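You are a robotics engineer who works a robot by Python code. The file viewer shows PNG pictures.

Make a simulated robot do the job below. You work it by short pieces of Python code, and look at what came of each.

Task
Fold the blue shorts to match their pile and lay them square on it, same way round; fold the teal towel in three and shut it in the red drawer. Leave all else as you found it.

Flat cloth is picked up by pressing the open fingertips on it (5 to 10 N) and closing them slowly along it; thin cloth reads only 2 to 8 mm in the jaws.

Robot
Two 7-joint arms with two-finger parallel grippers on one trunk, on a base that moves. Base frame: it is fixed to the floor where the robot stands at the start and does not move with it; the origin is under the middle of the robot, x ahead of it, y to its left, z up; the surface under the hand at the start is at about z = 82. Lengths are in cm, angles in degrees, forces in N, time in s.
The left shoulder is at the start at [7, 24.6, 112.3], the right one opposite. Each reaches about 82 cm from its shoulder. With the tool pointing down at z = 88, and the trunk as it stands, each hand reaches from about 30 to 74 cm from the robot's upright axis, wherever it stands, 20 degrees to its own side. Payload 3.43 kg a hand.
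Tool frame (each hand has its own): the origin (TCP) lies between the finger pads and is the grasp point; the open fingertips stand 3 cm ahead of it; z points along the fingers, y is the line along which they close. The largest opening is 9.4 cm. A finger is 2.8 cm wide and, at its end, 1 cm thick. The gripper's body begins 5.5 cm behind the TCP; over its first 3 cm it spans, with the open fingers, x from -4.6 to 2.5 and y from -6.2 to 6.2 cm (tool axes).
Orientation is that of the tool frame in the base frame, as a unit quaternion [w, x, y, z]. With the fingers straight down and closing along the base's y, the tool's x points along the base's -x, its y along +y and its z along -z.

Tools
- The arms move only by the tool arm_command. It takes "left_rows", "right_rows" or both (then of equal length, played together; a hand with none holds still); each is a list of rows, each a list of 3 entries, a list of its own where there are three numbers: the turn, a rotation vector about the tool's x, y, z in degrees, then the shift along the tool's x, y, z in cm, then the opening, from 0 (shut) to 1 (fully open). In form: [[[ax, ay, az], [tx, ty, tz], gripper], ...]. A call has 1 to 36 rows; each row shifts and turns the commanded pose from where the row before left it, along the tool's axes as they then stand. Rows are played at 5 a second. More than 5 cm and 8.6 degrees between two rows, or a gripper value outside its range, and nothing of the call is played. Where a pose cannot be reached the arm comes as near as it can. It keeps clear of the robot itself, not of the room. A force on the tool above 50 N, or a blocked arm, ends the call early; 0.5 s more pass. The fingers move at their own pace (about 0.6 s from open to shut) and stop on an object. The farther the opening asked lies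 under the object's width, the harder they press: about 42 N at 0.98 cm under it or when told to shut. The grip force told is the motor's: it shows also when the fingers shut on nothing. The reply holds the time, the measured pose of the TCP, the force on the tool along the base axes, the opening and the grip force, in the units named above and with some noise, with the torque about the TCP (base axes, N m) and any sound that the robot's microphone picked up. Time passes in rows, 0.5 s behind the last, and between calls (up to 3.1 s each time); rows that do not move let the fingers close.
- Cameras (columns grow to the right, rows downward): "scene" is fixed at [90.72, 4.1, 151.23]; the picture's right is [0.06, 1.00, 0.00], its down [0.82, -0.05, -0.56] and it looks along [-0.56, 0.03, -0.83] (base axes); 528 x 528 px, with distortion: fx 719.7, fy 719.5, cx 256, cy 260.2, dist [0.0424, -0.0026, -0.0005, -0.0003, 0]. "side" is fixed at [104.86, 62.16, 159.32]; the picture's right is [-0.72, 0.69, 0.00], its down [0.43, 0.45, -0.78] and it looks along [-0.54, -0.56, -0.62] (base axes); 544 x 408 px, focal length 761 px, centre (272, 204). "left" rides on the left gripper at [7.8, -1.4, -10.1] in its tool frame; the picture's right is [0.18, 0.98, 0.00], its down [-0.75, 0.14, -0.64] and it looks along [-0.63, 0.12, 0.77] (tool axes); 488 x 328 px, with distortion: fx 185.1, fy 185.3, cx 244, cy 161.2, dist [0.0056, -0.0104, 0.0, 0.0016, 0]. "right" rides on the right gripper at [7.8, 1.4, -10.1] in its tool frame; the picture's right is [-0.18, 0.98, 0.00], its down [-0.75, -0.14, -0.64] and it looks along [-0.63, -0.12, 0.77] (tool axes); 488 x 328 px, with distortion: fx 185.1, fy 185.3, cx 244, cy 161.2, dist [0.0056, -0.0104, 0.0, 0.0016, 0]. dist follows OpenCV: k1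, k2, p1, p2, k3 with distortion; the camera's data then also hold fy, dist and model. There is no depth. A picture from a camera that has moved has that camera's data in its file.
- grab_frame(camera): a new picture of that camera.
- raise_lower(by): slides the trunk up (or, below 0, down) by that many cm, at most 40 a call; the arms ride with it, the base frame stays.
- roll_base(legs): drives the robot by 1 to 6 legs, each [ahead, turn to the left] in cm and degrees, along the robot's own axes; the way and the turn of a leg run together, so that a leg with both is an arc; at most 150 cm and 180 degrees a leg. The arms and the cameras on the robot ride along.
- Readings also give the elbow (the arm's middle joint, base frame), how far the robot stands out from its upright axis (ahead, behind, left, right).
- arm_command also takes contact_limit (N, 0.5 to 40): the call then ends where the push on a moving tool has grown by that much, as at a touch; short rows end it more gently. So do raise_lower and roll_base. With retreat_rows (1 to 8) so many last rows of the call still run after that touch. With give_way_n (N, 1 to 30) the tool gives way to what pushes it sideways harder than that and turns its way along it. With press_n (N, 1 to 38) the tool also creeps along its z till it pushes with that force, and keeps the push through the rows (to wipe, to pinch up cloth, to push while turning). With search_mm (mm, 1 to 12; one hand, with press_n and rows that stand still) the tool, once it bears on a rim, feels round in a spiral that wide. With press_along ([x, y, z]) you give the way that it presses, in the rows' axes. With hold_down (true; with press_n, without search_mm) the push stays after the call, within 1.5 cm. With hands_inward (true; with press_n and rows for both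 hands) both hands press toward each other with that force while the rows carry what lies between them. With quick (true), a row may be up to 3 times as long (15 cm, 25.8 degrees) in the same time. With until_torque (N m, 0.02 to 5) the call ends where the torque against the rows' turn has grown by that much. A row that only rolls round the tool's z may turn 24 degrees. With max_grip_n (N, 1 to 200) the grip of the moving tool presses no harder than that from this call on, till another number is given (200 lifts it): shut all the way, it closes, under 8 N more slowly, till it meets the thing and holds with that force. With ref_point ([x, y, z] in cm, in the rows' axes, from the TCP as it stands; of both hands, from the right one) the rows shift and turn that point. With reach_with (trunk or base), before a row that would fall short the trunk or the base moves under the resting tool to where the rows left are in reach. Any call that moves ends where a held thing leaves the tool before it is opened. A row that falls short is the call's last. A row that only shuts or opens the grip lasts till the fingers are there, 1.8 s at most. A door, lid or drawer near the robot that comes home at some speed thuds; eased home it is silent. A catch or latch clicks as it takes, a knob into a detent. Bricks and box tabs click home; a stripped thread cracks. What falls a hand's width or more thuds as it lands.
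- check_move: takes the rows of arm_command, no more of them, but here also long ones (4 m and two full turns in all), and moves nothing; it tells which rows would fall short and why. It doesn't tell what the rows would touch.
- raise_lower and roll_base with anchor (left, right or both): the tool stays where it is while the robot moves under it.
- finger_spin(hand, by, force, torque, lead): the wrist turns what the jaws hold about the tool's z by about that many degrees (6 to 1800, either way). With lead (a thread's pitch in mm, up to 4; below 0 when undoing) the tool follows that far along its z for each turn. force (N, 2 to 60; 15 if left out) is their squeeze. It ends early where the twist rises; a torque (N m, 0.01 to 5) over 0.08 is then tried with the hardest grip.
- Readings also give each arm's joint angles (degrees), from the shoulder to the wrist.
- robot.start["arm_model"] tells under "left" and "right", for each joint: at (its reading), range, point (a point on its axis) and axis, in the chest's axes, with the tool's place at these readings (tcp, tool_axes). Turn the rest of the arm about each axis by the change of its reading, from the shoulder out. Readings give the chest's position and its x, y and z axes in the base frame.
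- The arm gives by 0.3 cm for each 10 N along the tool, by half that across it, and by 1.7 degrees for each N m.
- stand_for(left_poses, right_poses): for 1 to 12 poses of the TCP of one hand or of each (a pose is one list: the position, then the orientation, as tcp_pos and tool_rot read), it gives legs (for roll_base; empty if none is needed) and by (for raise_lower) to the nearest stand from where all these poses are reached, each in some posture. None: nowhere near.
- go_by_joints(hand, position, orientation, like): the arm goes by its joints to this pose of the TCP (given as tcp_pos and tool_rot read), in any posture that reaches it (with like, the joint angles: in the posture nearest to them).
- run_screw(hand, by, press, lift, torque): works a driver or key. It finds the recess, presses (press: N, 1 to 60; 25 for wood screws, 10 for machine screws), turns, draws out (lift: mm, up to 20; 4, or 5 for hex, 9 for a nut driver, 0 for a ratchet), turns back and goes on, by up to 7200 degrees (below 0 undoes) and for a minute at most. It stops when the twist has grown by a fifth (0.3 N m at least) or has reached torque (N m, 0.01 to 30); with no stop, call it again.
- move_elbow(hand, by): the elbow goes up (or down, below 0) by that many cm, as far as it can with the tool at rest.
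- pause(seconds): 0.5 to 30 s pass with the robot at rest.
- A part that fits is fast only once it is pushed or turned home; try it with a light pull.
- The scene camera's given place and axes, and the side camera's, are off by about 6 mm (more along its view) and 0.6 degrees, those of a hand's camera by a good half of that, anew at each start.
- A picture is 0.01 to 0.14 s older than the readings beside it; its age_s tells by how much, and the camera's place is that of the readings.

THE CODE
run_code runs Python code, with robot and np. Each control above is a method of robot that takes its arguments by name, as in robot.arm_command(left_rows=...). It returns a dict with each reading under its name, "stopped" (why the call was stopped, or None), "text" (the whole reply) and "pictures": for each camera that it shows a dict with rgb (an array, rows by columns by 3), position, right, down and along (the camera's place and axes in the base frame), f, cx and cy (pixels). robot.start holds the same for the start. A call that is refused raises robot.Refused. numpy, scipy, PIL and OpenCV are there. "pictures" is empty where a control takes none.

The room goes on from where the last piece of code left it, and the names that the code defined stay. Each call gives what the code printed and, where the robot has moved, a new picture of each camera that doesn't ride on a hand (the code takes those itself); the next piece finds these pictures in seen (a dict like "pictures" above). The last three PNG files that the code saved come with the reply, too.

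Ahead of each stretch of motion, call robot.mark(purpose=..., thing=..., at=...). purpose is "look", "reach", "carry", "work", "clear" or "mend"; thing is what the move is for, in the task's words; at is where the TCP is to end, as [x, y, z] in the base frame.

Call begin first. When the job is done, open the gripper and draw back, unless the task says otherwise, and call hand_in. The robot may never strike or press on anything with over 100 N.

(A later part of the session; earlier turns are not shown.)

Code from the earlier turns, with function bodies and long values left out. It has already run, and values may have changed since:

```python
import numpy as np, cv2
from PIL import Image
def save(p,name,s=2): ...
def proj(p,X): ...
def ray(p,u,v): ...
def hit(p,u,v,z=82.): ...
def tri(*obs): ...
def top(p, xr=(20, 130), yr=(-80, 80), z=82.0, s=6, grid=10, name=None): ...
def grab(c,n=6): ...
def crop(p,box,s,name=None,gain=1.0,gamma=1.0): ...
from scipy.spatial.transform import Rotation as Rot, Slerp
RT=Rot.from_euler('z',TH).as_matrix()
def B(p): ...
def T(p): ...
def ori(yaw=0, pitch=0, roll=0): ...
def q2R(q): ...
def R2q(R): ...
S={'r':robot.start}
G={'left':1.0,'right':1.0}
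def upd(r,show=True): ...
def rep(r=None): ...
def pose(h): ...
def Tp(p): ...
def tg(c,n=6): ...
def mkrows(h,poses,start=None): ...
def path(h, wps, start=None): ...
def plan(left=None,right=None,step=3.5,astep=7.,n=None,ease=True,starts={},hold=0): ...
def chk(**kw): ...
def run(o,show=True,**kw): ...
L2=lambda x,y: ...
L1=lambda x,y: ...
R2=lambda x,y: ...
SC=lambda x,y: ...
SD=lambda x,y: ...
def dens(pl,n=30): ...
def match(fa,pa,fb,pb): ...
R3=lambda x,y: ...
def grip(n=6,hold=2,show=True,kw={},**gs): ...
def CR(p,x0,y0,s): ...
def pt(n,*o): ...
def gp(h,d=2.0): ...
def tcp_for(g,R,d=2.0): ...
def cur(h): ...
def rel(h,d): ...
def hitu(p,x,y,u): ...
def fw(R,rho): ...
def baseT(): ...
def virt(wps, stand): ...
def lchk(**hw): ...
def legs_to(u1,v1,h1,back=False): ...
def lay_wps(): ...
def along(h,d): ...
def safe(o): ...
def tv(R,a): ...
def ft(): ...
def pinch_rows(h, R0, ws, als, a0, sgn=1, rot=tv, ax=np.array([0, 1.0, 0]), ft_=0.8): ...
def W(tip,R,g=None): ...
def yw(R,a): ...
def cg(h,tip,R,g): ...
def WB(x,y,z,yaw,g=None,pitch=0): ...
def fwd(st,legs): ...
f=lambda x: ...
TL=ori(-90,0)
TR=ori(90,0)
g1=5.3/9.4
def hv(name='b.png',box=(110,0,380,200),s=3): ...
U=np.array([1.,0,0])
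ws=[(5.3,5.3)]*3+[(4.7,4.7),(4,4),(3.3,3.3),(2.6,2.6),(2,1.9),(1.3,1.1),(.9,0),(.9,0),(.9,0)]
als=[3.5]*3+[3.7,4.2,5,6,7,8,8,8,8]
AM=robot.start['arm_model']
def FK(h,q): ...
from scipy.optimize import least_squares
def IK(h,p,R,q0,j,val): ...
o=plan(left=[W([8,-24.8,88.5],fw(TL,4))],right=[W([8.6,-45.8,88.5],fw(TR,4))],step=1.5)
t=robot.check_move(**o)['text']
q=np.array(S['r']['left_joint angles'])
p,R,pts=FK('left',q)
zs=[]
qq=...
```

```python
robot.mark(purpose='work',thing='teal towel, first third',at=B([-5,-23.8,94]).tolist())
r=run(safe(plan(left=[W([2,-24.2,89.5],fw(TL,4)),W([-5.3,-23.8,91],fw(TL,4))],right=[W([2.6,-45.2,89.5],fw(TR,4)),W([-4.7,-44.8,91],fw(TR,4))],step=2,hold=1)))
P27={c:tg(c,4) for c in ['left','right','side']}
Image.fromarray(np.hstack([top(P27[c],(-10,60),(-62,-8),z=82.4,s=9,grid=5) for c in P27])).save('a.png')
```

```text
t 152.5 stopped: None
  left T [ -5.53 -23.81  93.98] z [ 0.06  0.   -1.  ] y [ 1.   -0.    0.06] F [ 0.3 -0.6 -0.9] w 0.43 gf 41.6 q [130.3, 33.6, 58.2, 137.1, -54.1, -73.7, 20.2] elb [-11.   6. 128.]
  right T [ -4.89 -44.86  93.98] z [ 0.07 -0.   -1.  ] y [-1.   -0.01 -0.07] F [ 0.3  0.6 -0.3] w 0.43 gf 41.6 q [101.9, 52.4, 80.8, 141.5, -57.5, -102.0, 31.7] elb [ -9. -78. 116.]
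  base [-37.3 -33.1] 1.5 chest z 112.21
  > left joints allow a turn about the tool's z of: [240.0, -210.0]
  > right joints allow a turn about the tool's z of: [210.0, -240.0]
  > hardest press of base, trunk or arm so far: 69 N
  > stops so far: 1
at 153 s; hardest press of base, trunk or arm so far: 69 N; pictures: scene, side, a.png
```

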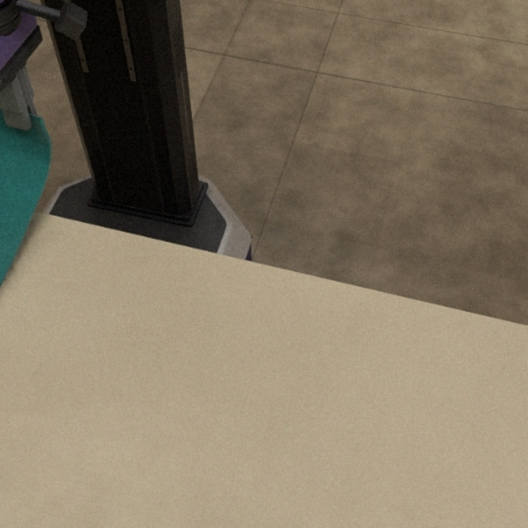

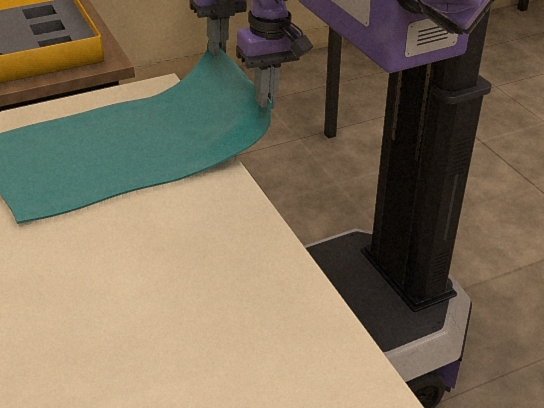

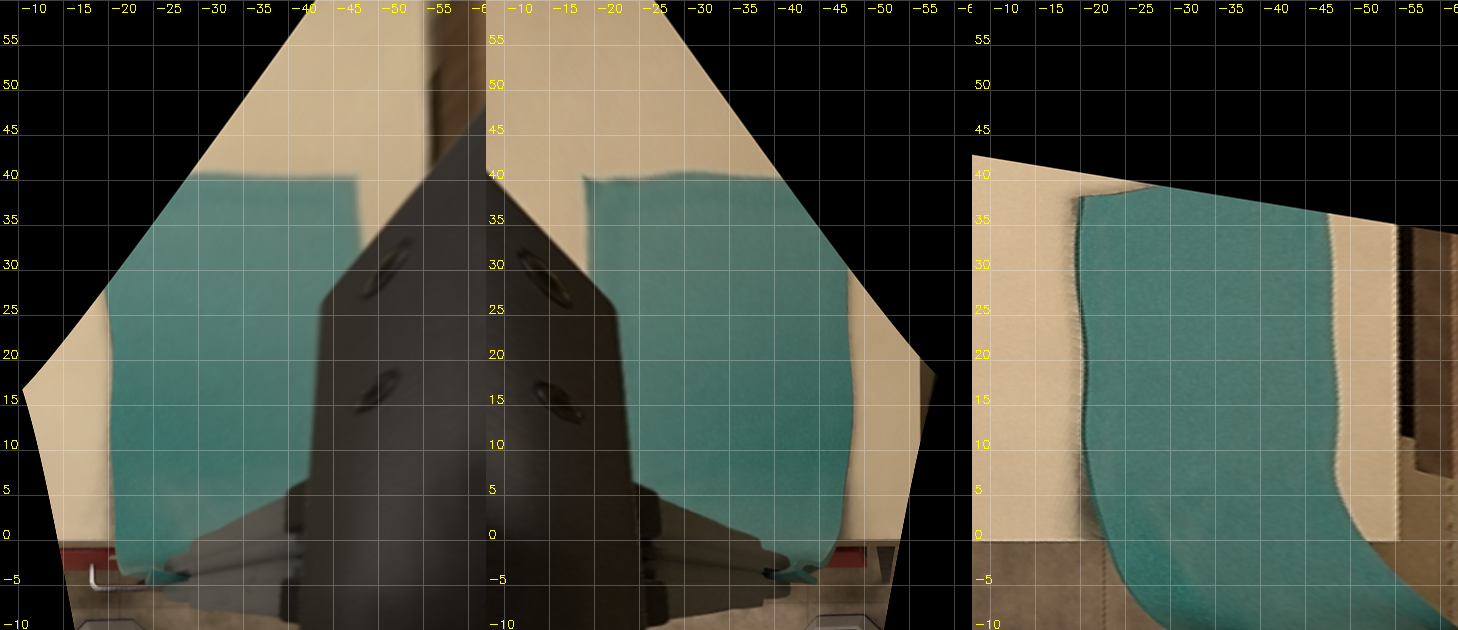

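```python
def both(pts,du=.5,vl=-23.5,vr=-44.5):
    return dict(left=[W([u,vl,z],fw(TL,a),*g) for u,z,a,*g in pts],right=[W([u+du,vr,z],fw(TR,a),*g) for u,z,a,*g in pts])
robot.mark(purpose='work',thing='teal towel, first third',at=B([17.3,-23.5,87.3]).tolist())
r=run(safe(plan(**both([(1.5,93.3,0),(9,91,-10),(16.0,84.6,-25)]),step=1.8,hold=1)))
P28=hv(box=(40,0,450,200),s=2); P28['side']=tg('side',4)
Image.fromarray(np.hstack([top(P28[c],(-5,45),(-56,-14),z=82.6,s=12,grid=5) for c in P28])).save('a.png')
```

```text
t 156.7 stopped: None
  left T [ 17.27 -23.51  87.42] z [-0.42  0.   -0.91] y [ 0.91  0.   -0.42] F [-0.3  1.2  0.2] w 0.43 gf 41.6 q [97.8, 7.4, 57.6, 53.1, -13.5, -110.5, -19.3] elb [ -2.  -6. 115.]
  right T [ 17.74 -44.45  87.42] z [-0.42  0.01 -0.91] y [-0.91 -0.    0.42] F [0.8 0.7 0.5] w 0.43 gf 41.2 q [87.7, 20.2, 80.0, 59.9, -28.4, -121.2, -7.5] elb [ -1. -64. 111.]
  base [-37.3 -33.1] 1.5 chest z 112.25
  > left joints allow a turn about the tool's z of: [190.0, -220.0]
  > right joints allow a turn about the tool's z of: [220.0, -190.0]
  > hardest press of base, trunk or arm so far: 69 N
  > stops so far: 1
at 157 s; hardest press of base, trunk or arm so far: 69 N; pictures: scene, side, b.png, a.png
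```

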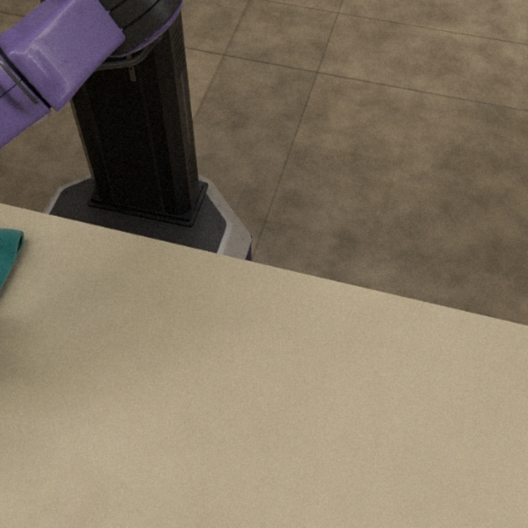

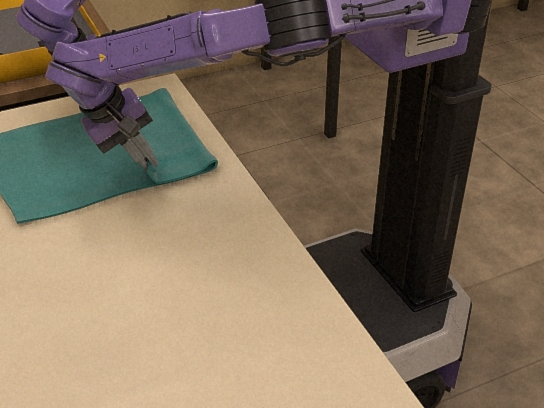

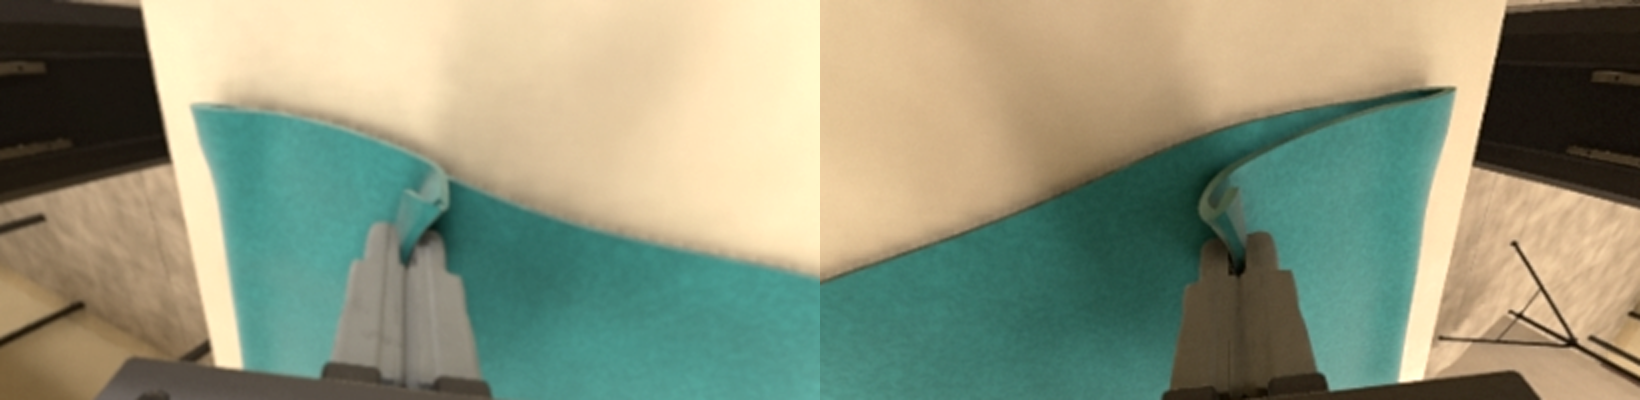

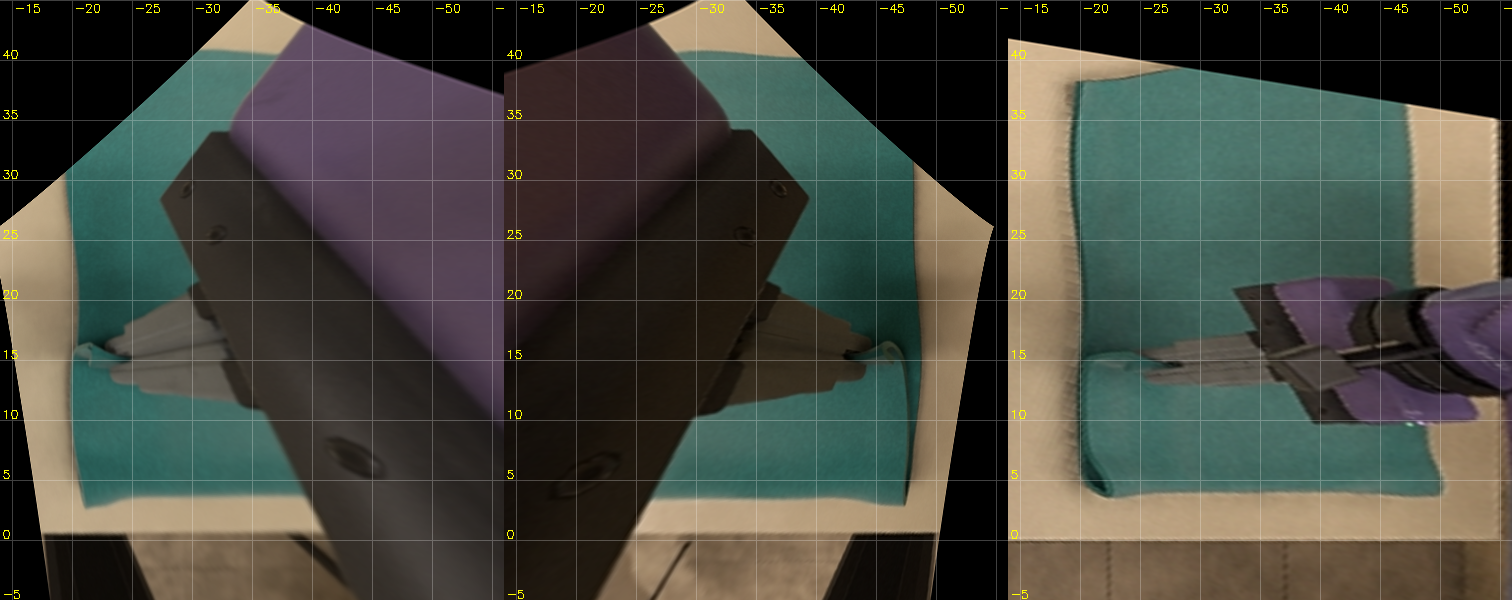

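```python
robot.mark(purpose='clear',thing='teal towel',at=B([24,-23.3,93]).tolist())
G['left']=G['right']=.045
run(safe(plan(**both([(17.8,85.0,-20,g1)]),n=3,ease=False,hold=1)),show=False)
run(safe(plan(**both([(20.5,84.2,-8,g1),(24,84.0,0,g1),(23.5,90,-3,g1)]),step=2)),show=False)
robot.mark(purpose='reach',thing='far corners of the teal towel',at=B([37.5,-23,85.3]).tolist())
upd(robot.roll_base(legs=[[13.5,-1.5]]))
P29=hv(box=(0,0,488,200),s=1.7); P29['side']=tg('side',4)
Image.fromarray(np.hstack([top(P29[c],(-2,46),(-56,-14),z=82.6,s=12,grid=5) for c in P29])).save('a.png')
```

```text
t 162.2 stopped: None
  left T [ 37.8  -24.75  92.85] z [-0.05  0.   -1.  ] y [ 1.   -0.02 -0.05] F [0.  0.5 0.1] w 5.26 gf 0.0 q [105.9, 9.8, 59.0, 58.1, -31.3, -93.5, -23.8] elb [ 12.  -6. 119.]
  right T [ 37.78 -45.79  92.88] z [-0.05  0.   -1.  ] y [-1.    0.03  0.05] F [0.2 0.1 0. ] w 5.26 gf 0.2 q [92.4, 22.5, 85.2, 64.1, -49.2, -109.1, -11.8] elb [ 12. -66. 113.]
  base [-23.1 -33. ] 0.4 chest z 112.27
  > hardest press of base, trunk or arm so far: 69 N
  > stops so far: 1
at 162 s; hardest press of base, trunk or arm so far: 69 N; pictures: scene, side, b.png, a.png
```

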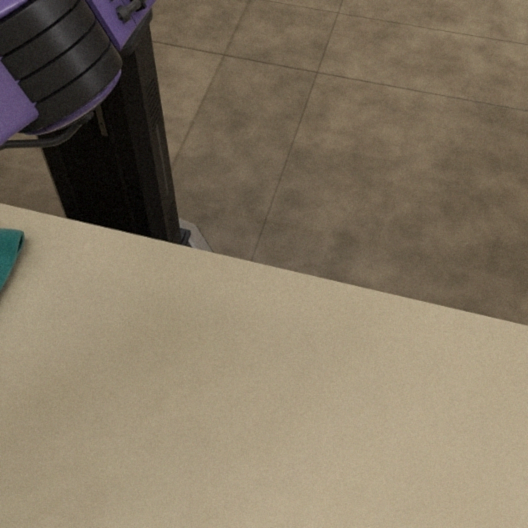

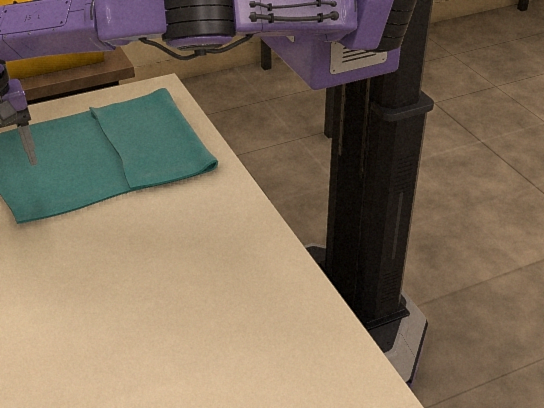

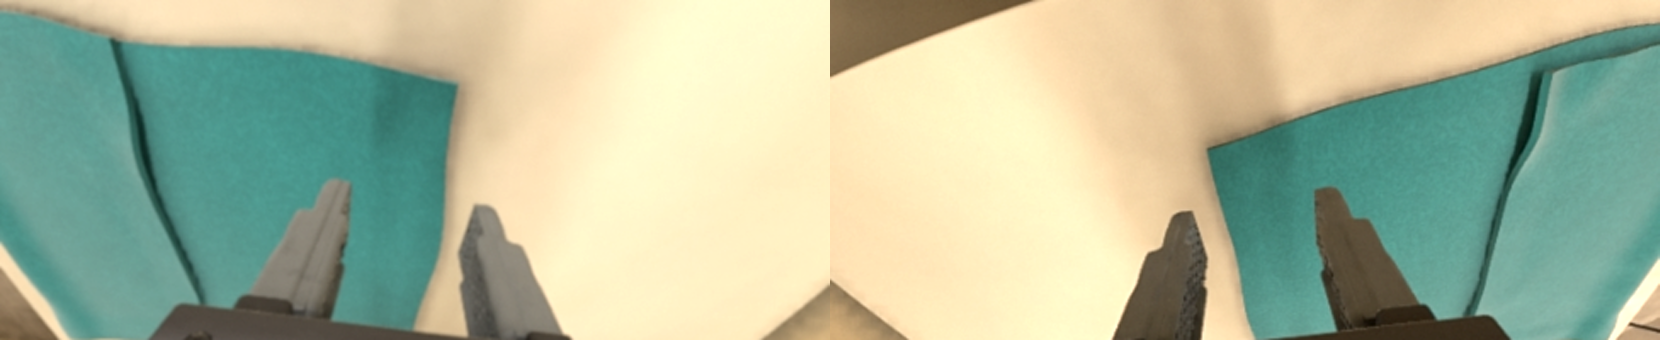

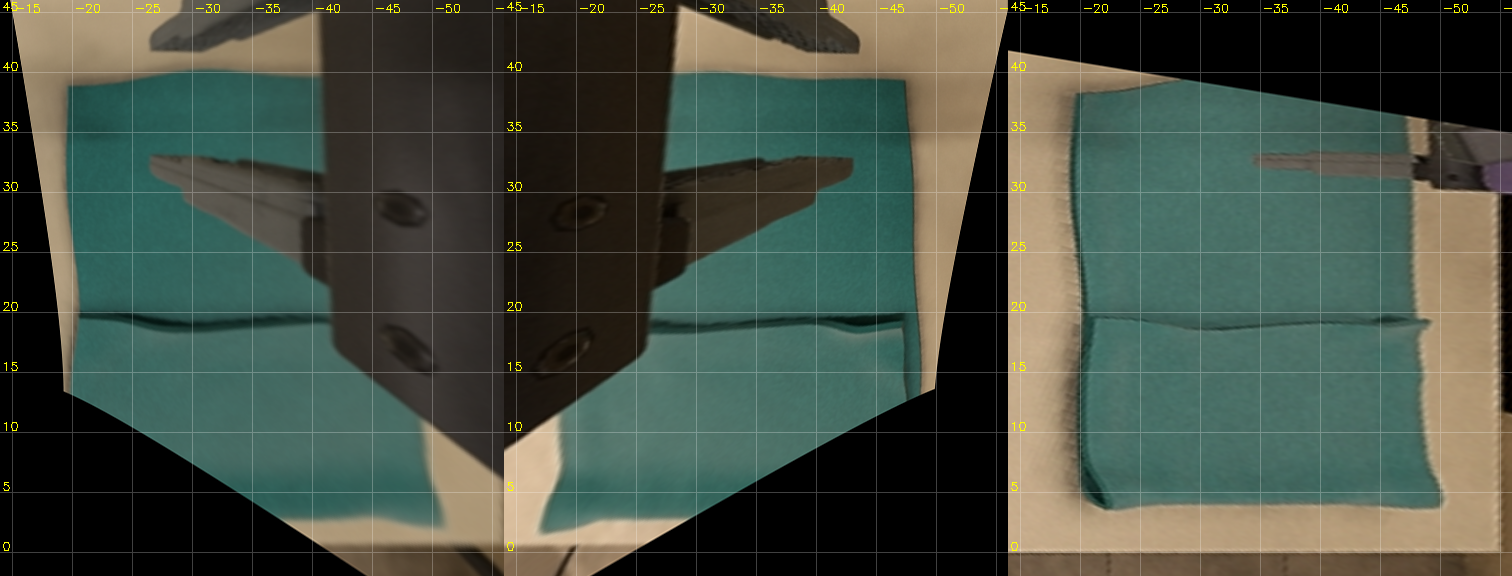

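```python
def fb(z): return dict(left=[W([37.2,-23.0,z],fw(TL,-3.5),g1)],right=[W([37.5,-44.0,z],fw(TR,-3.5),g1)])
run(safe(plan(**fb(83.6),step=2.2,ease=False)),show=False)
f0={h:np.array(S['r'][h+'_ft_force']) for h in G}; t0={h:np.array(S['r'][h+'_torque']) for h in G}
r=run(plan(**fb(81.9),step=.4,ease=False),contact_limit=5); ft()
if 'force on the tool changed' in (r['stopped'] or '') and r['left_joint angles'][1]>0:
    robot.mark(purpose='work',thing='far edge of the teal towel, pinched up',at=B([35.5,-23,85.2]).tolist())
    o={'left_rows':pinch_rows('left',TL,ws,als,3.5,-1,fw,U),'right_rows':pinch_rows('right',TR,ws,als,3.5,-1,fw,U)}
    r=run(safe(o),press_n=7); ft()
P30=hv()
```

```text
t 165.1 stopped: stopped in row 5 (right hand): the force on the tool changed by as much as was asked; the commanded pose now lies on the row's line, as far along as the tool got
  left T [ 37.29 -22.96  85.29] z [-0.06  0.   -1.  ] y [ 1.    0.   -0.06] F [ 0.3 -0.1  1. ] w 5.26 gf 0.1 q [99.7, 10.8, 55.1, 58.4, -36.2, -84.3, -27.1] elb [ 12.  -5. 115.]
  right T [ 37.63 -43.97  85.48] z [-0.05 -0.   -1.  ] y [-1.    0.    0.05] F [0.6 0.2 1.7] w 5.26 gf 0.5 q [85.7, 18.5, 83.1, 59.9, -56.6, -100.1, -17.5] elb [ 12. -64. 110.]
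  base [-23.1 -33. ] 0.4 chest z 112.18
  > left joints allow a turn about the tool's z of: [160.0, -230.0]
  > right joints allow a turn about the tool's z of: [230.0, -160.0]
  > hardest press of base, trunk or arm so far: 69 N
  > stops so far: 1
  > stopped in row 5 (right hand): the force on the tool changed by as much as was asked; the commanded pose now lies on the row's line, as far along as the tool got
left dF [ 0.6 -0.3  0.6] dM [ 0.043  0.089 -0.01 ] tip [ 37.11 -22.96  82.3 ]
right dF [ 0.  -0.1  1.9] dM [ 0.014 -0.101  0.   ] tip [ 37.47 -43.97  82.48]
t 167.8 stopped: None
  left T [ 35.4  -22.99  85.24] z [-0.14 -0.   -0.99] y [ 0.99  0.   -0.14] F [ 2.1 -0.3  6.3] w 0.62 gf 22.2 q [99.9, 11.3, 54.9, 59.6, -31.7, -88.0, -26.2] elb [ 12.  -5. 116.]
  right T [ 35.7  -43.98  85.33] z [-0.14  0.   -0.99] y [-0.99  0.01  0.14] F [2.  1.2 5.7] w 0.41 gf 41.9 q [85.9, 18.8, 82.1, 60.5, -50.4, -104.1, -15.6] elb [ 12. -64. 110.]
  base [-23.1 -33. ] 0.4 chest z 112.19
  > left joints allow a turn about the tool's z of: [160.0, -230.0]
  > right joints allow a turn about the tool's z of: [230.0, -160.0]
  > hardest press of base, trunk or arm so far: 69 N
  > stops so far: 1
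left dF [ 2.5 -0.5  5.9] dM [-0.014  0.133 -0.01 ] tip [ 34.97 -23.    82.27]
right dF [1.5 0.9 5.9] dM [ 0.073  0.004 -0.01 ] tip [ 35.27 -43.96  82.36]
at 168 s; hardest press of base, trunk or arm so far: 69 N; pictures: scene, side, b.png
```

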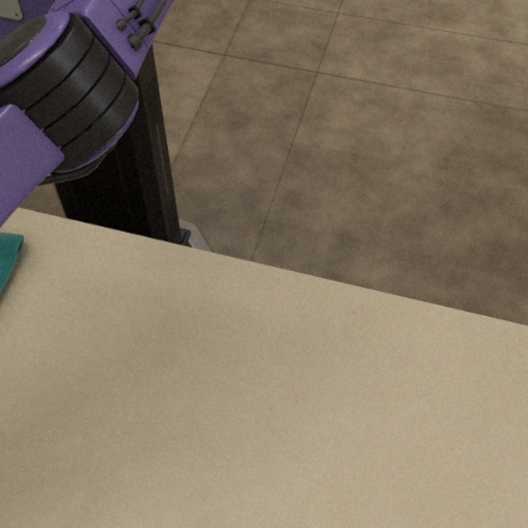

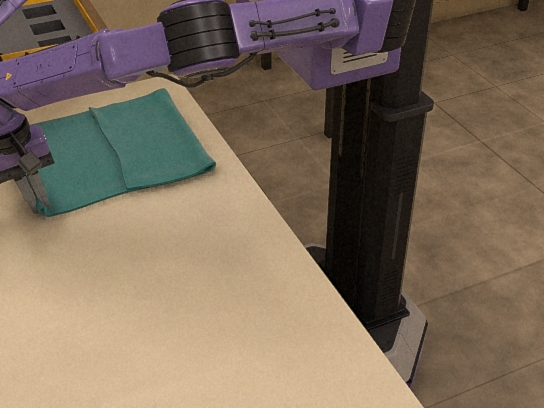

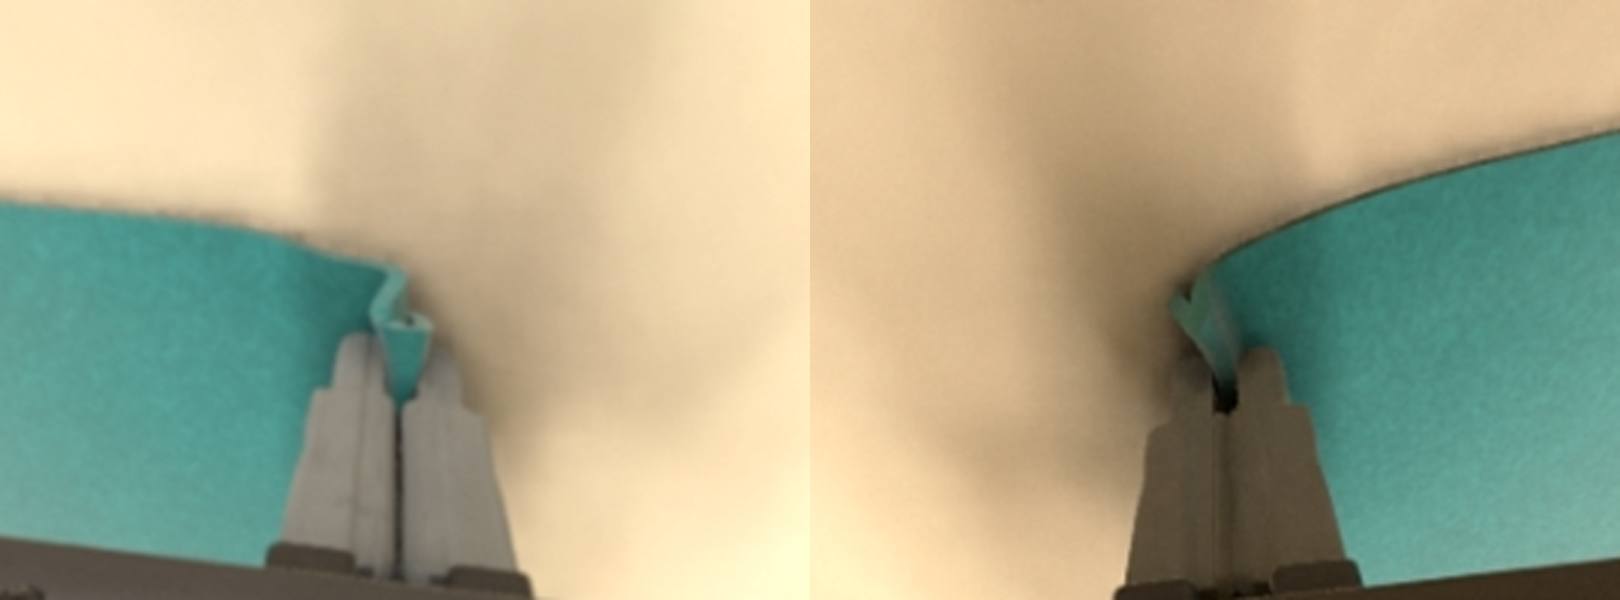

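```python
robot.mark(purpose='work',thing='teal towel, last third',at=B([8.4,-23.7,88.3]).tolist())
r=run(safe(plan(**both([(33.3,87,-6),(28.6,91.8,0)],du=.2,vl=-23.2,vr=-44.2),step=1.8)),show=False)
r=upd(robot.roll_base(legs=[[-13.5,0]]))
r=run(safe(plan(**both([(12,89.3,12),(9.7,85.6,25)],du=-.1,vl=-23.7,vr=-44.7),step=1.6,hold=1)))
P31=hv(box=(40,0,450,200),s=2); P31['side']=tg('side',4)
Image.fromarray(np.hstack([top(P31[c],(-5,30),(-56,-14),z=83.2,s=12,grid=5) for c in P31])).save('a.png')
```

```text
t 172.4 stopped: None
  left T [ 15.16 -23.18  94.54] z [-0. -0. -1.] y [ 1. -0. -0.] F [-0.1 -0.4 -0.3] w 0.48 gf 42.0 q [120.3, 23.5, 54.0, 92.9, -38.2, -81.1, -12.5] elb [ -5.   1. 124.]
  right T [ 15.36 -44.28  94.47] z [-0.  0. -1.] y [-1. -0.  0.] F [-0.1  0.7 -0.2] w 0.41 gf 42.0 q [98.4, 34.6, 81.7, 94.3, -50.7, -103.8, 1.6] elb [ -4. -71. 115.]
  base [-36.6 -33. ] 0.2 chest z 112.15
  > hardest press of base, trunk or arm so far: 69 N
  > stops so far: 1
t 174.5 stopped: None
  left T [  8.44 -23.71  88.28] z [ 0.42 -0.   -0.91] y [ 0.91 -0.    0.42] F [ 0.  -0.6 -0.4] w 0.46 gf 42.1 q [127.7, 21.9, 42.4, 124.3, -90.8, -56.2, 27.9] elb [ -7.   1. 128.]
  right T [  8.32 -44.68  88.31] z [ 0.42  0.   -0.91] y [-0.91  0.   -0.42] F [-1.2 -0.6 -0.9] w 0.41 gf 42.1 q [93.1, 46.7, 74.6, 127.3, -94.9, -90.1, 23.7] elb [ -8. -77. 113.]
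  base [-36.6 -33. ] 0.2 chest z 112.29
  > left joints allow a turn about the tool's z of: [200.0, -140.0]
  > right joints allow a turn about the tool's z of: [150.0, -190.0]
  > hardest press of base, trunk or arm so far: 69 N
  > stops so far: 1
at 175 s; hardest press of base, trunk or arm so far: 69 N; pictures: scene, side, b.png, a.png
```

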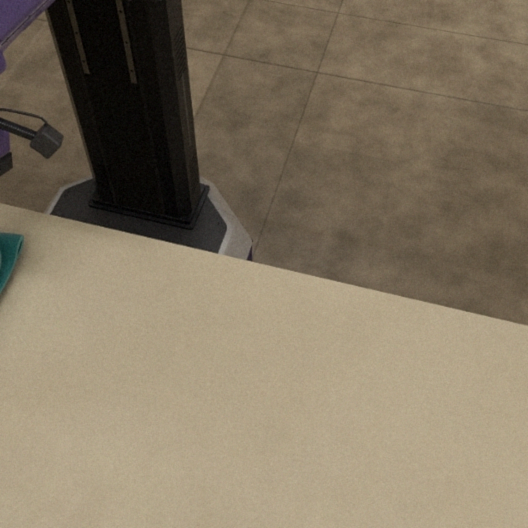

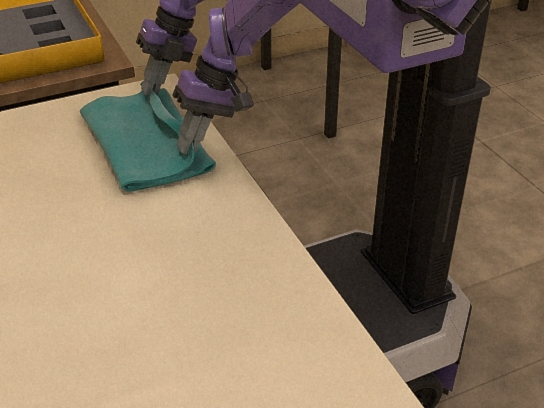

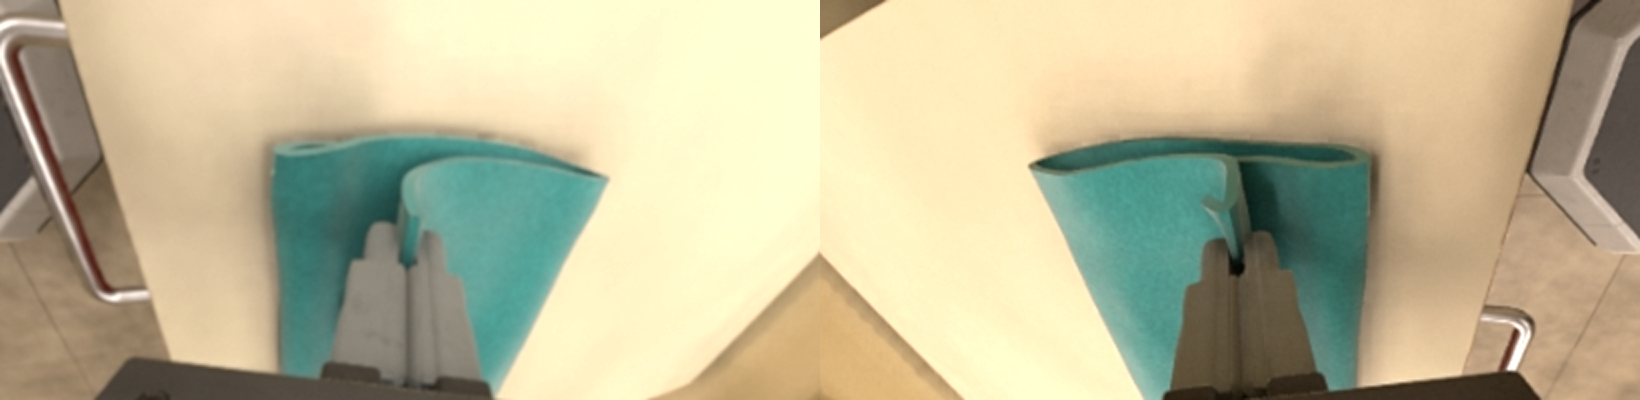

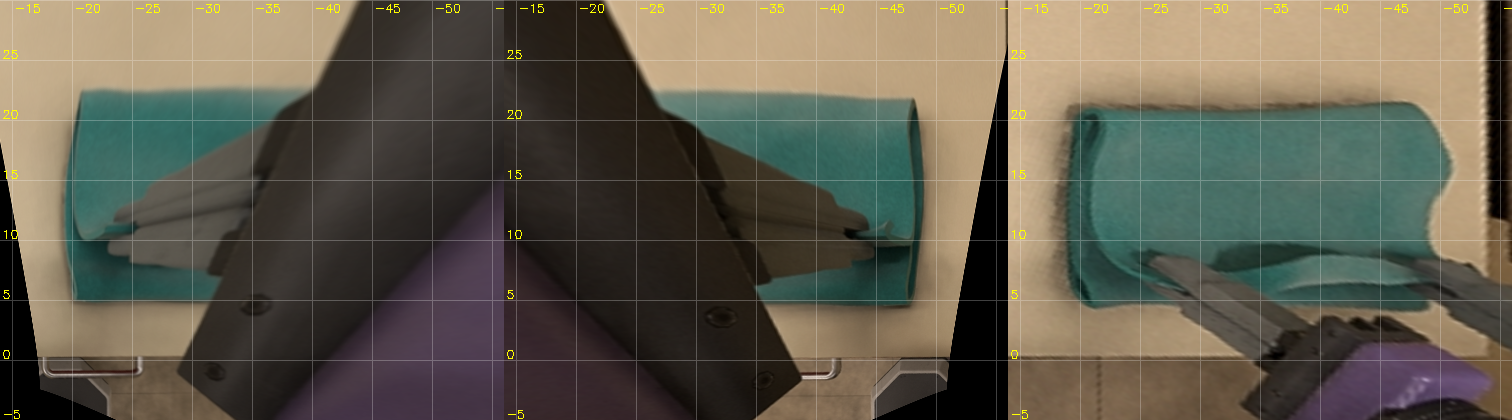

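```python
robot.mark(purpose='clear',thing='teal towel',at=B([2,-23.7,95]).tolist())
G['left']=G['right']=.047
kw=dict(du=-.1,vl=-23.7,vr=-44.7)
run(safe(plan(**both([(7.7,86.0,20,g1)],**kw),n=3,ease=False,hold=1)),show=False)
run(safe(plan(**both([(5,85.2,8,g1),(1.5,84.9,0,g1),(3,89,0,g1),(8,95,0,g1)],**kw),step=2)))
P32=hv(box=(40,0,450,200),s=2); P32['side']=tg('side',4)
Image.fromarray(np.hstack([top(P32[c],(-8,30),(-56,-14),z=83.4,s=12,grid=5) for c in P32])).save('a.png')
robot.mark(purpose='reach',thing='handle of the red drawer',at=B([-4.5,-25.8,74.2]).tolist())
upd(robot.roll_base(legs=[[-26,0]]))
P33={c:tg(c,6) for c in ['left','right']}
Image.fromarray(np.hstack([crop(P33['left'],(200,0,488,200),3,gain=1.3),crop(P33['right'],(0,0,288,200),3,gain=1.3)])).save('c.png')
```

```text
t 178.5 stopped: None
  left T [  8.05 -23.69  98.03] z [-0. -0. -1.] y [ 1. -0. -0.] F [-0.5  0.3 -0.7] w 5.26 gf 0.1 q [131.0, 28.0, 53.5, 109.2, -35.9, -79.7, -4.8] elb [ -9.   3. 128.]
  right T [  8.01 -44.7   98.02] z [-0.01 -0.01 -1.  ] y [-1.   -0.    0.01] F [-0.3 -0.2 -0.5] w 5.35 gf 0.1 q [105.5, 42.1, 81.1, 111.6, -44.9, -106.3, 12.3] elb [ -7. -75. 118.]
  base [-36.6 -33. ] 0.2 chest z 112.18
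  > left joints allow a turn about the tool's z of: [220.0, -230.0]
  > right joints allow a turn about the tool's z of: [240.0, -220.0]
  > hardest press of base, trunk or arm so far: 69 N
  > stops so far: 1
t 180.5 stopped: None
  left T [-17.5  -23.75  97.91] z [-0. -0. -1.] y [ 1. -0. -0.] F [-0.9  0.  -0.1] w 5.26 gf 0.1 q [131.0, 28.0, 53.5, 109.3, -35.9, -79.7, -4.8] elb [-34.   3. 128.]
  right T [-17.52 -44.77  97.92] z [-0.01 -0.01 -1.  ] y [-1.   -0.    0.01] F [ 0.2  0.1 -0.2] w 5.35 gf 0.0 q [105.5, 42.1, 81.1, 111.7, -44.9, -106.2, 12.4] elb [-32. -75. 118.]
  base [-62.7 -32.9] 0.3 chest z 112.18
  > hardest press of base, trunk or arm so far: 69 N
  > stops so far: 1
at 180 s; hardest press of base, trunk or arm so far: 69 N; pictures: scene, side, b.png, a.png, c.png
```

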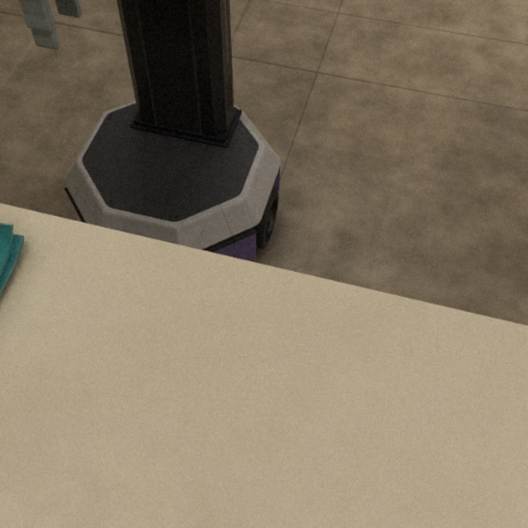

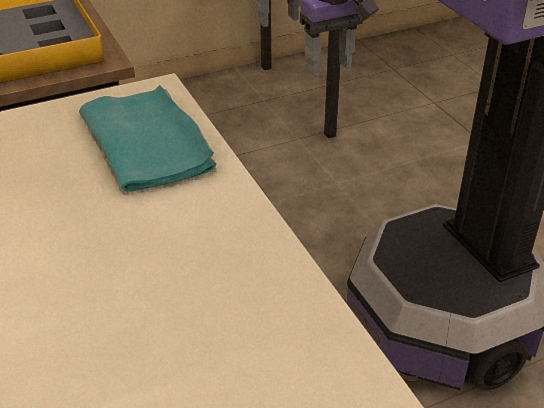

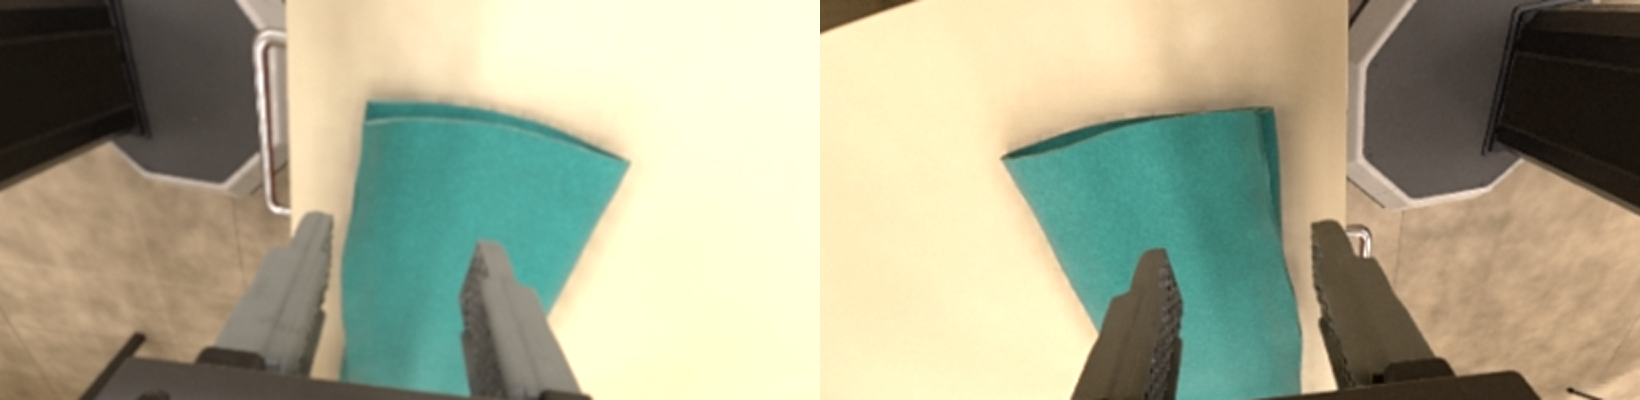

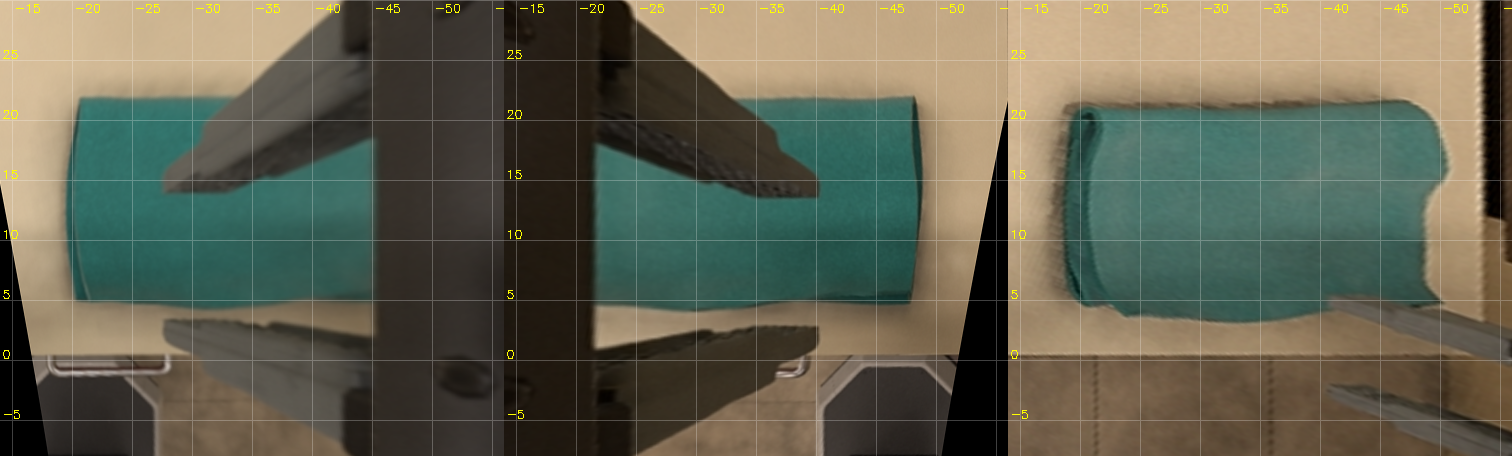

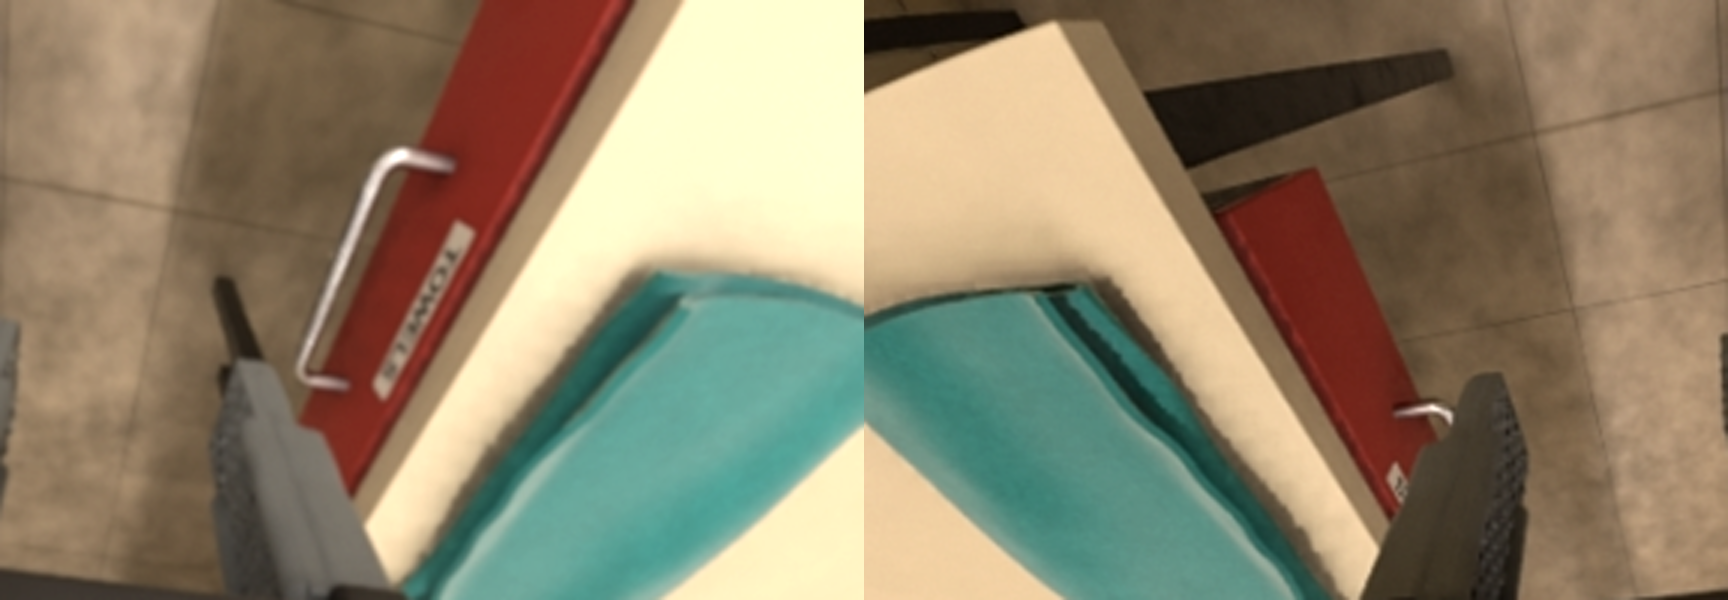

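```python
l3=CR(P33['left'],200,0,3); r3=lambda x,y:CR(P33['right'],0,0,3)(x-864,y)
l2=CR(P32['left'],40,0,2); l1=CR(P31['left'],40,0,2)
pt('bar left',l3(388,160),l2(261,42),l1(8,35)); pt('bar right',l3(303,372),l2(273,206),l1(103,292))
pt('foot right',l3(347,385),r3(1394,414))
print('front',[hitu(*r3(*xy),1.0).round(1) for xy in [(1316,168),(1228,212)]],hitu(*l3(453,166),1.0).round(1))
print('table edge',hit(*l3(680,0)).round(1),hit(*l3(365,525)).round(1),hit(*r3(1060,20)).round(1))
RH=fw(TL,38); zt=(RT.T@RH)[:,2]
hp=lambda u:(np.array([u,-25.8,73.])-zt*1.5,RH)
print(lchk(left=[([-12,-25.8,86],RH),hp(-3.6),hp(-15),hp(-25),hp(-31),hp(-34)]))
print(lchk(left=[W([7,-23.8,90],fw(TL,10)),W([7,-23.8,82.5],fw(TL,10)),W([9.5,-23.8,82.5],fw(TL,18)),W([9,-23.8,103],fw(TL,18))],right=[W([7,-44.5,90],fw(TR,10)),W([7,-44.5,82.5],fw(TR,10)),W([9.5,-44.5,82.5],fw(TR,18)),W([9,-44.5,103],fw(TR,18))]))
```

```text
bar left [ -4.  -19.5  72.7] [0.1  0.24 0.17]
bar right [ -3.8 -32.6  73. ] [0.04 0.13 0.16]
foot right [ -0.2 -33.1  72.7] [0.01 0.01]
front [array([  1. , -48.5,  65.3]), array([  1. , -48.5,  77. ])] [  1.  -19.2  70.3]
table edge [ -0.  -11.7  82. ] [  0.5 -38.1  82. ] [  0.1 -56.3  82. ]
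every row is in reach
every row is in reach
at 180 s; hardest press of base, trunk or arm so far: 69 N; pictures: scene, side
```

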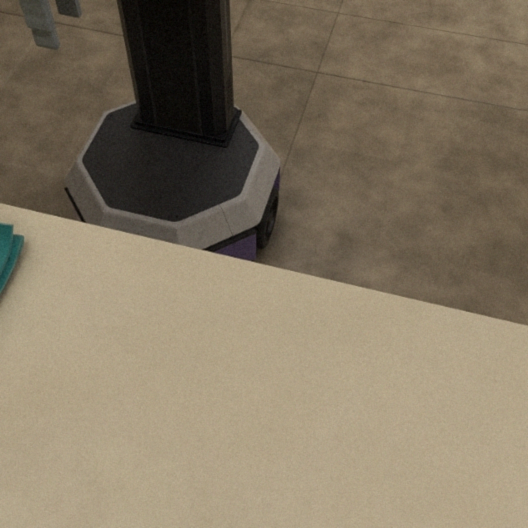

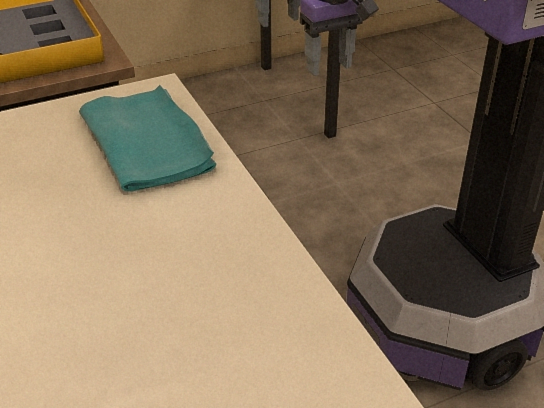

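```python
bar=np.array([-4.15,-26,72.8]); gh=3.8/9.4
r=run(safe(plan(left=[([-14,-25,88],fw(TL,22),.48),(bar-zt*7,RH,gh)])))
P34={'left':tg('left',6)}
im=crop(P34['left'],(140,0,360,200),4,gain=1.3)
for v in (-20,-23,-26,-29,-32):
    u_,v_=proj(P34['left'],[bar[0],v,bar[2]]); cv2.circle(im,(int((u_-140+.5)*4),int((v_+.5)*4)),4,(0,255,0),-1)
Image.fromarray(im).save('a.png')
```

```text
t 182.8 stopped: None
  left T [ -8.66 -26.01  78.4 ] z [ 0.62 -0.   -0.79] y [ 0.79 -0.    0.62] F [-0.5 -0.9  0. ] w 3.7 gf 0.1 q [107.4, 10.1, 38.1, 102.9, -119.6, -54.9, 45.2] elb [-27.  -5. 119.]
  right T [-17.76 -44.77  98.02] z [-0. -0. -1.] y [-1. -0.  0.] F [-0.2 -0.2 -0.2] w 5.35 gf 0.1 q [105.4, 42.1, 81.1, 111.7, -45.1, -106.2, 12.4] elb [-32. -75. 118.]
  base [-62.7 -32.9] 0.3 chest z 112.26
  > left joints allow a turn about the tool's z of: [120.0, -200.0]
  > hardest press of base, trunk or arm so far: 69 N
  > stops so far: 1
at 183 s; hardest press of base, trunk or arm so far: 69 N; pictures: scene, side, a.png
```

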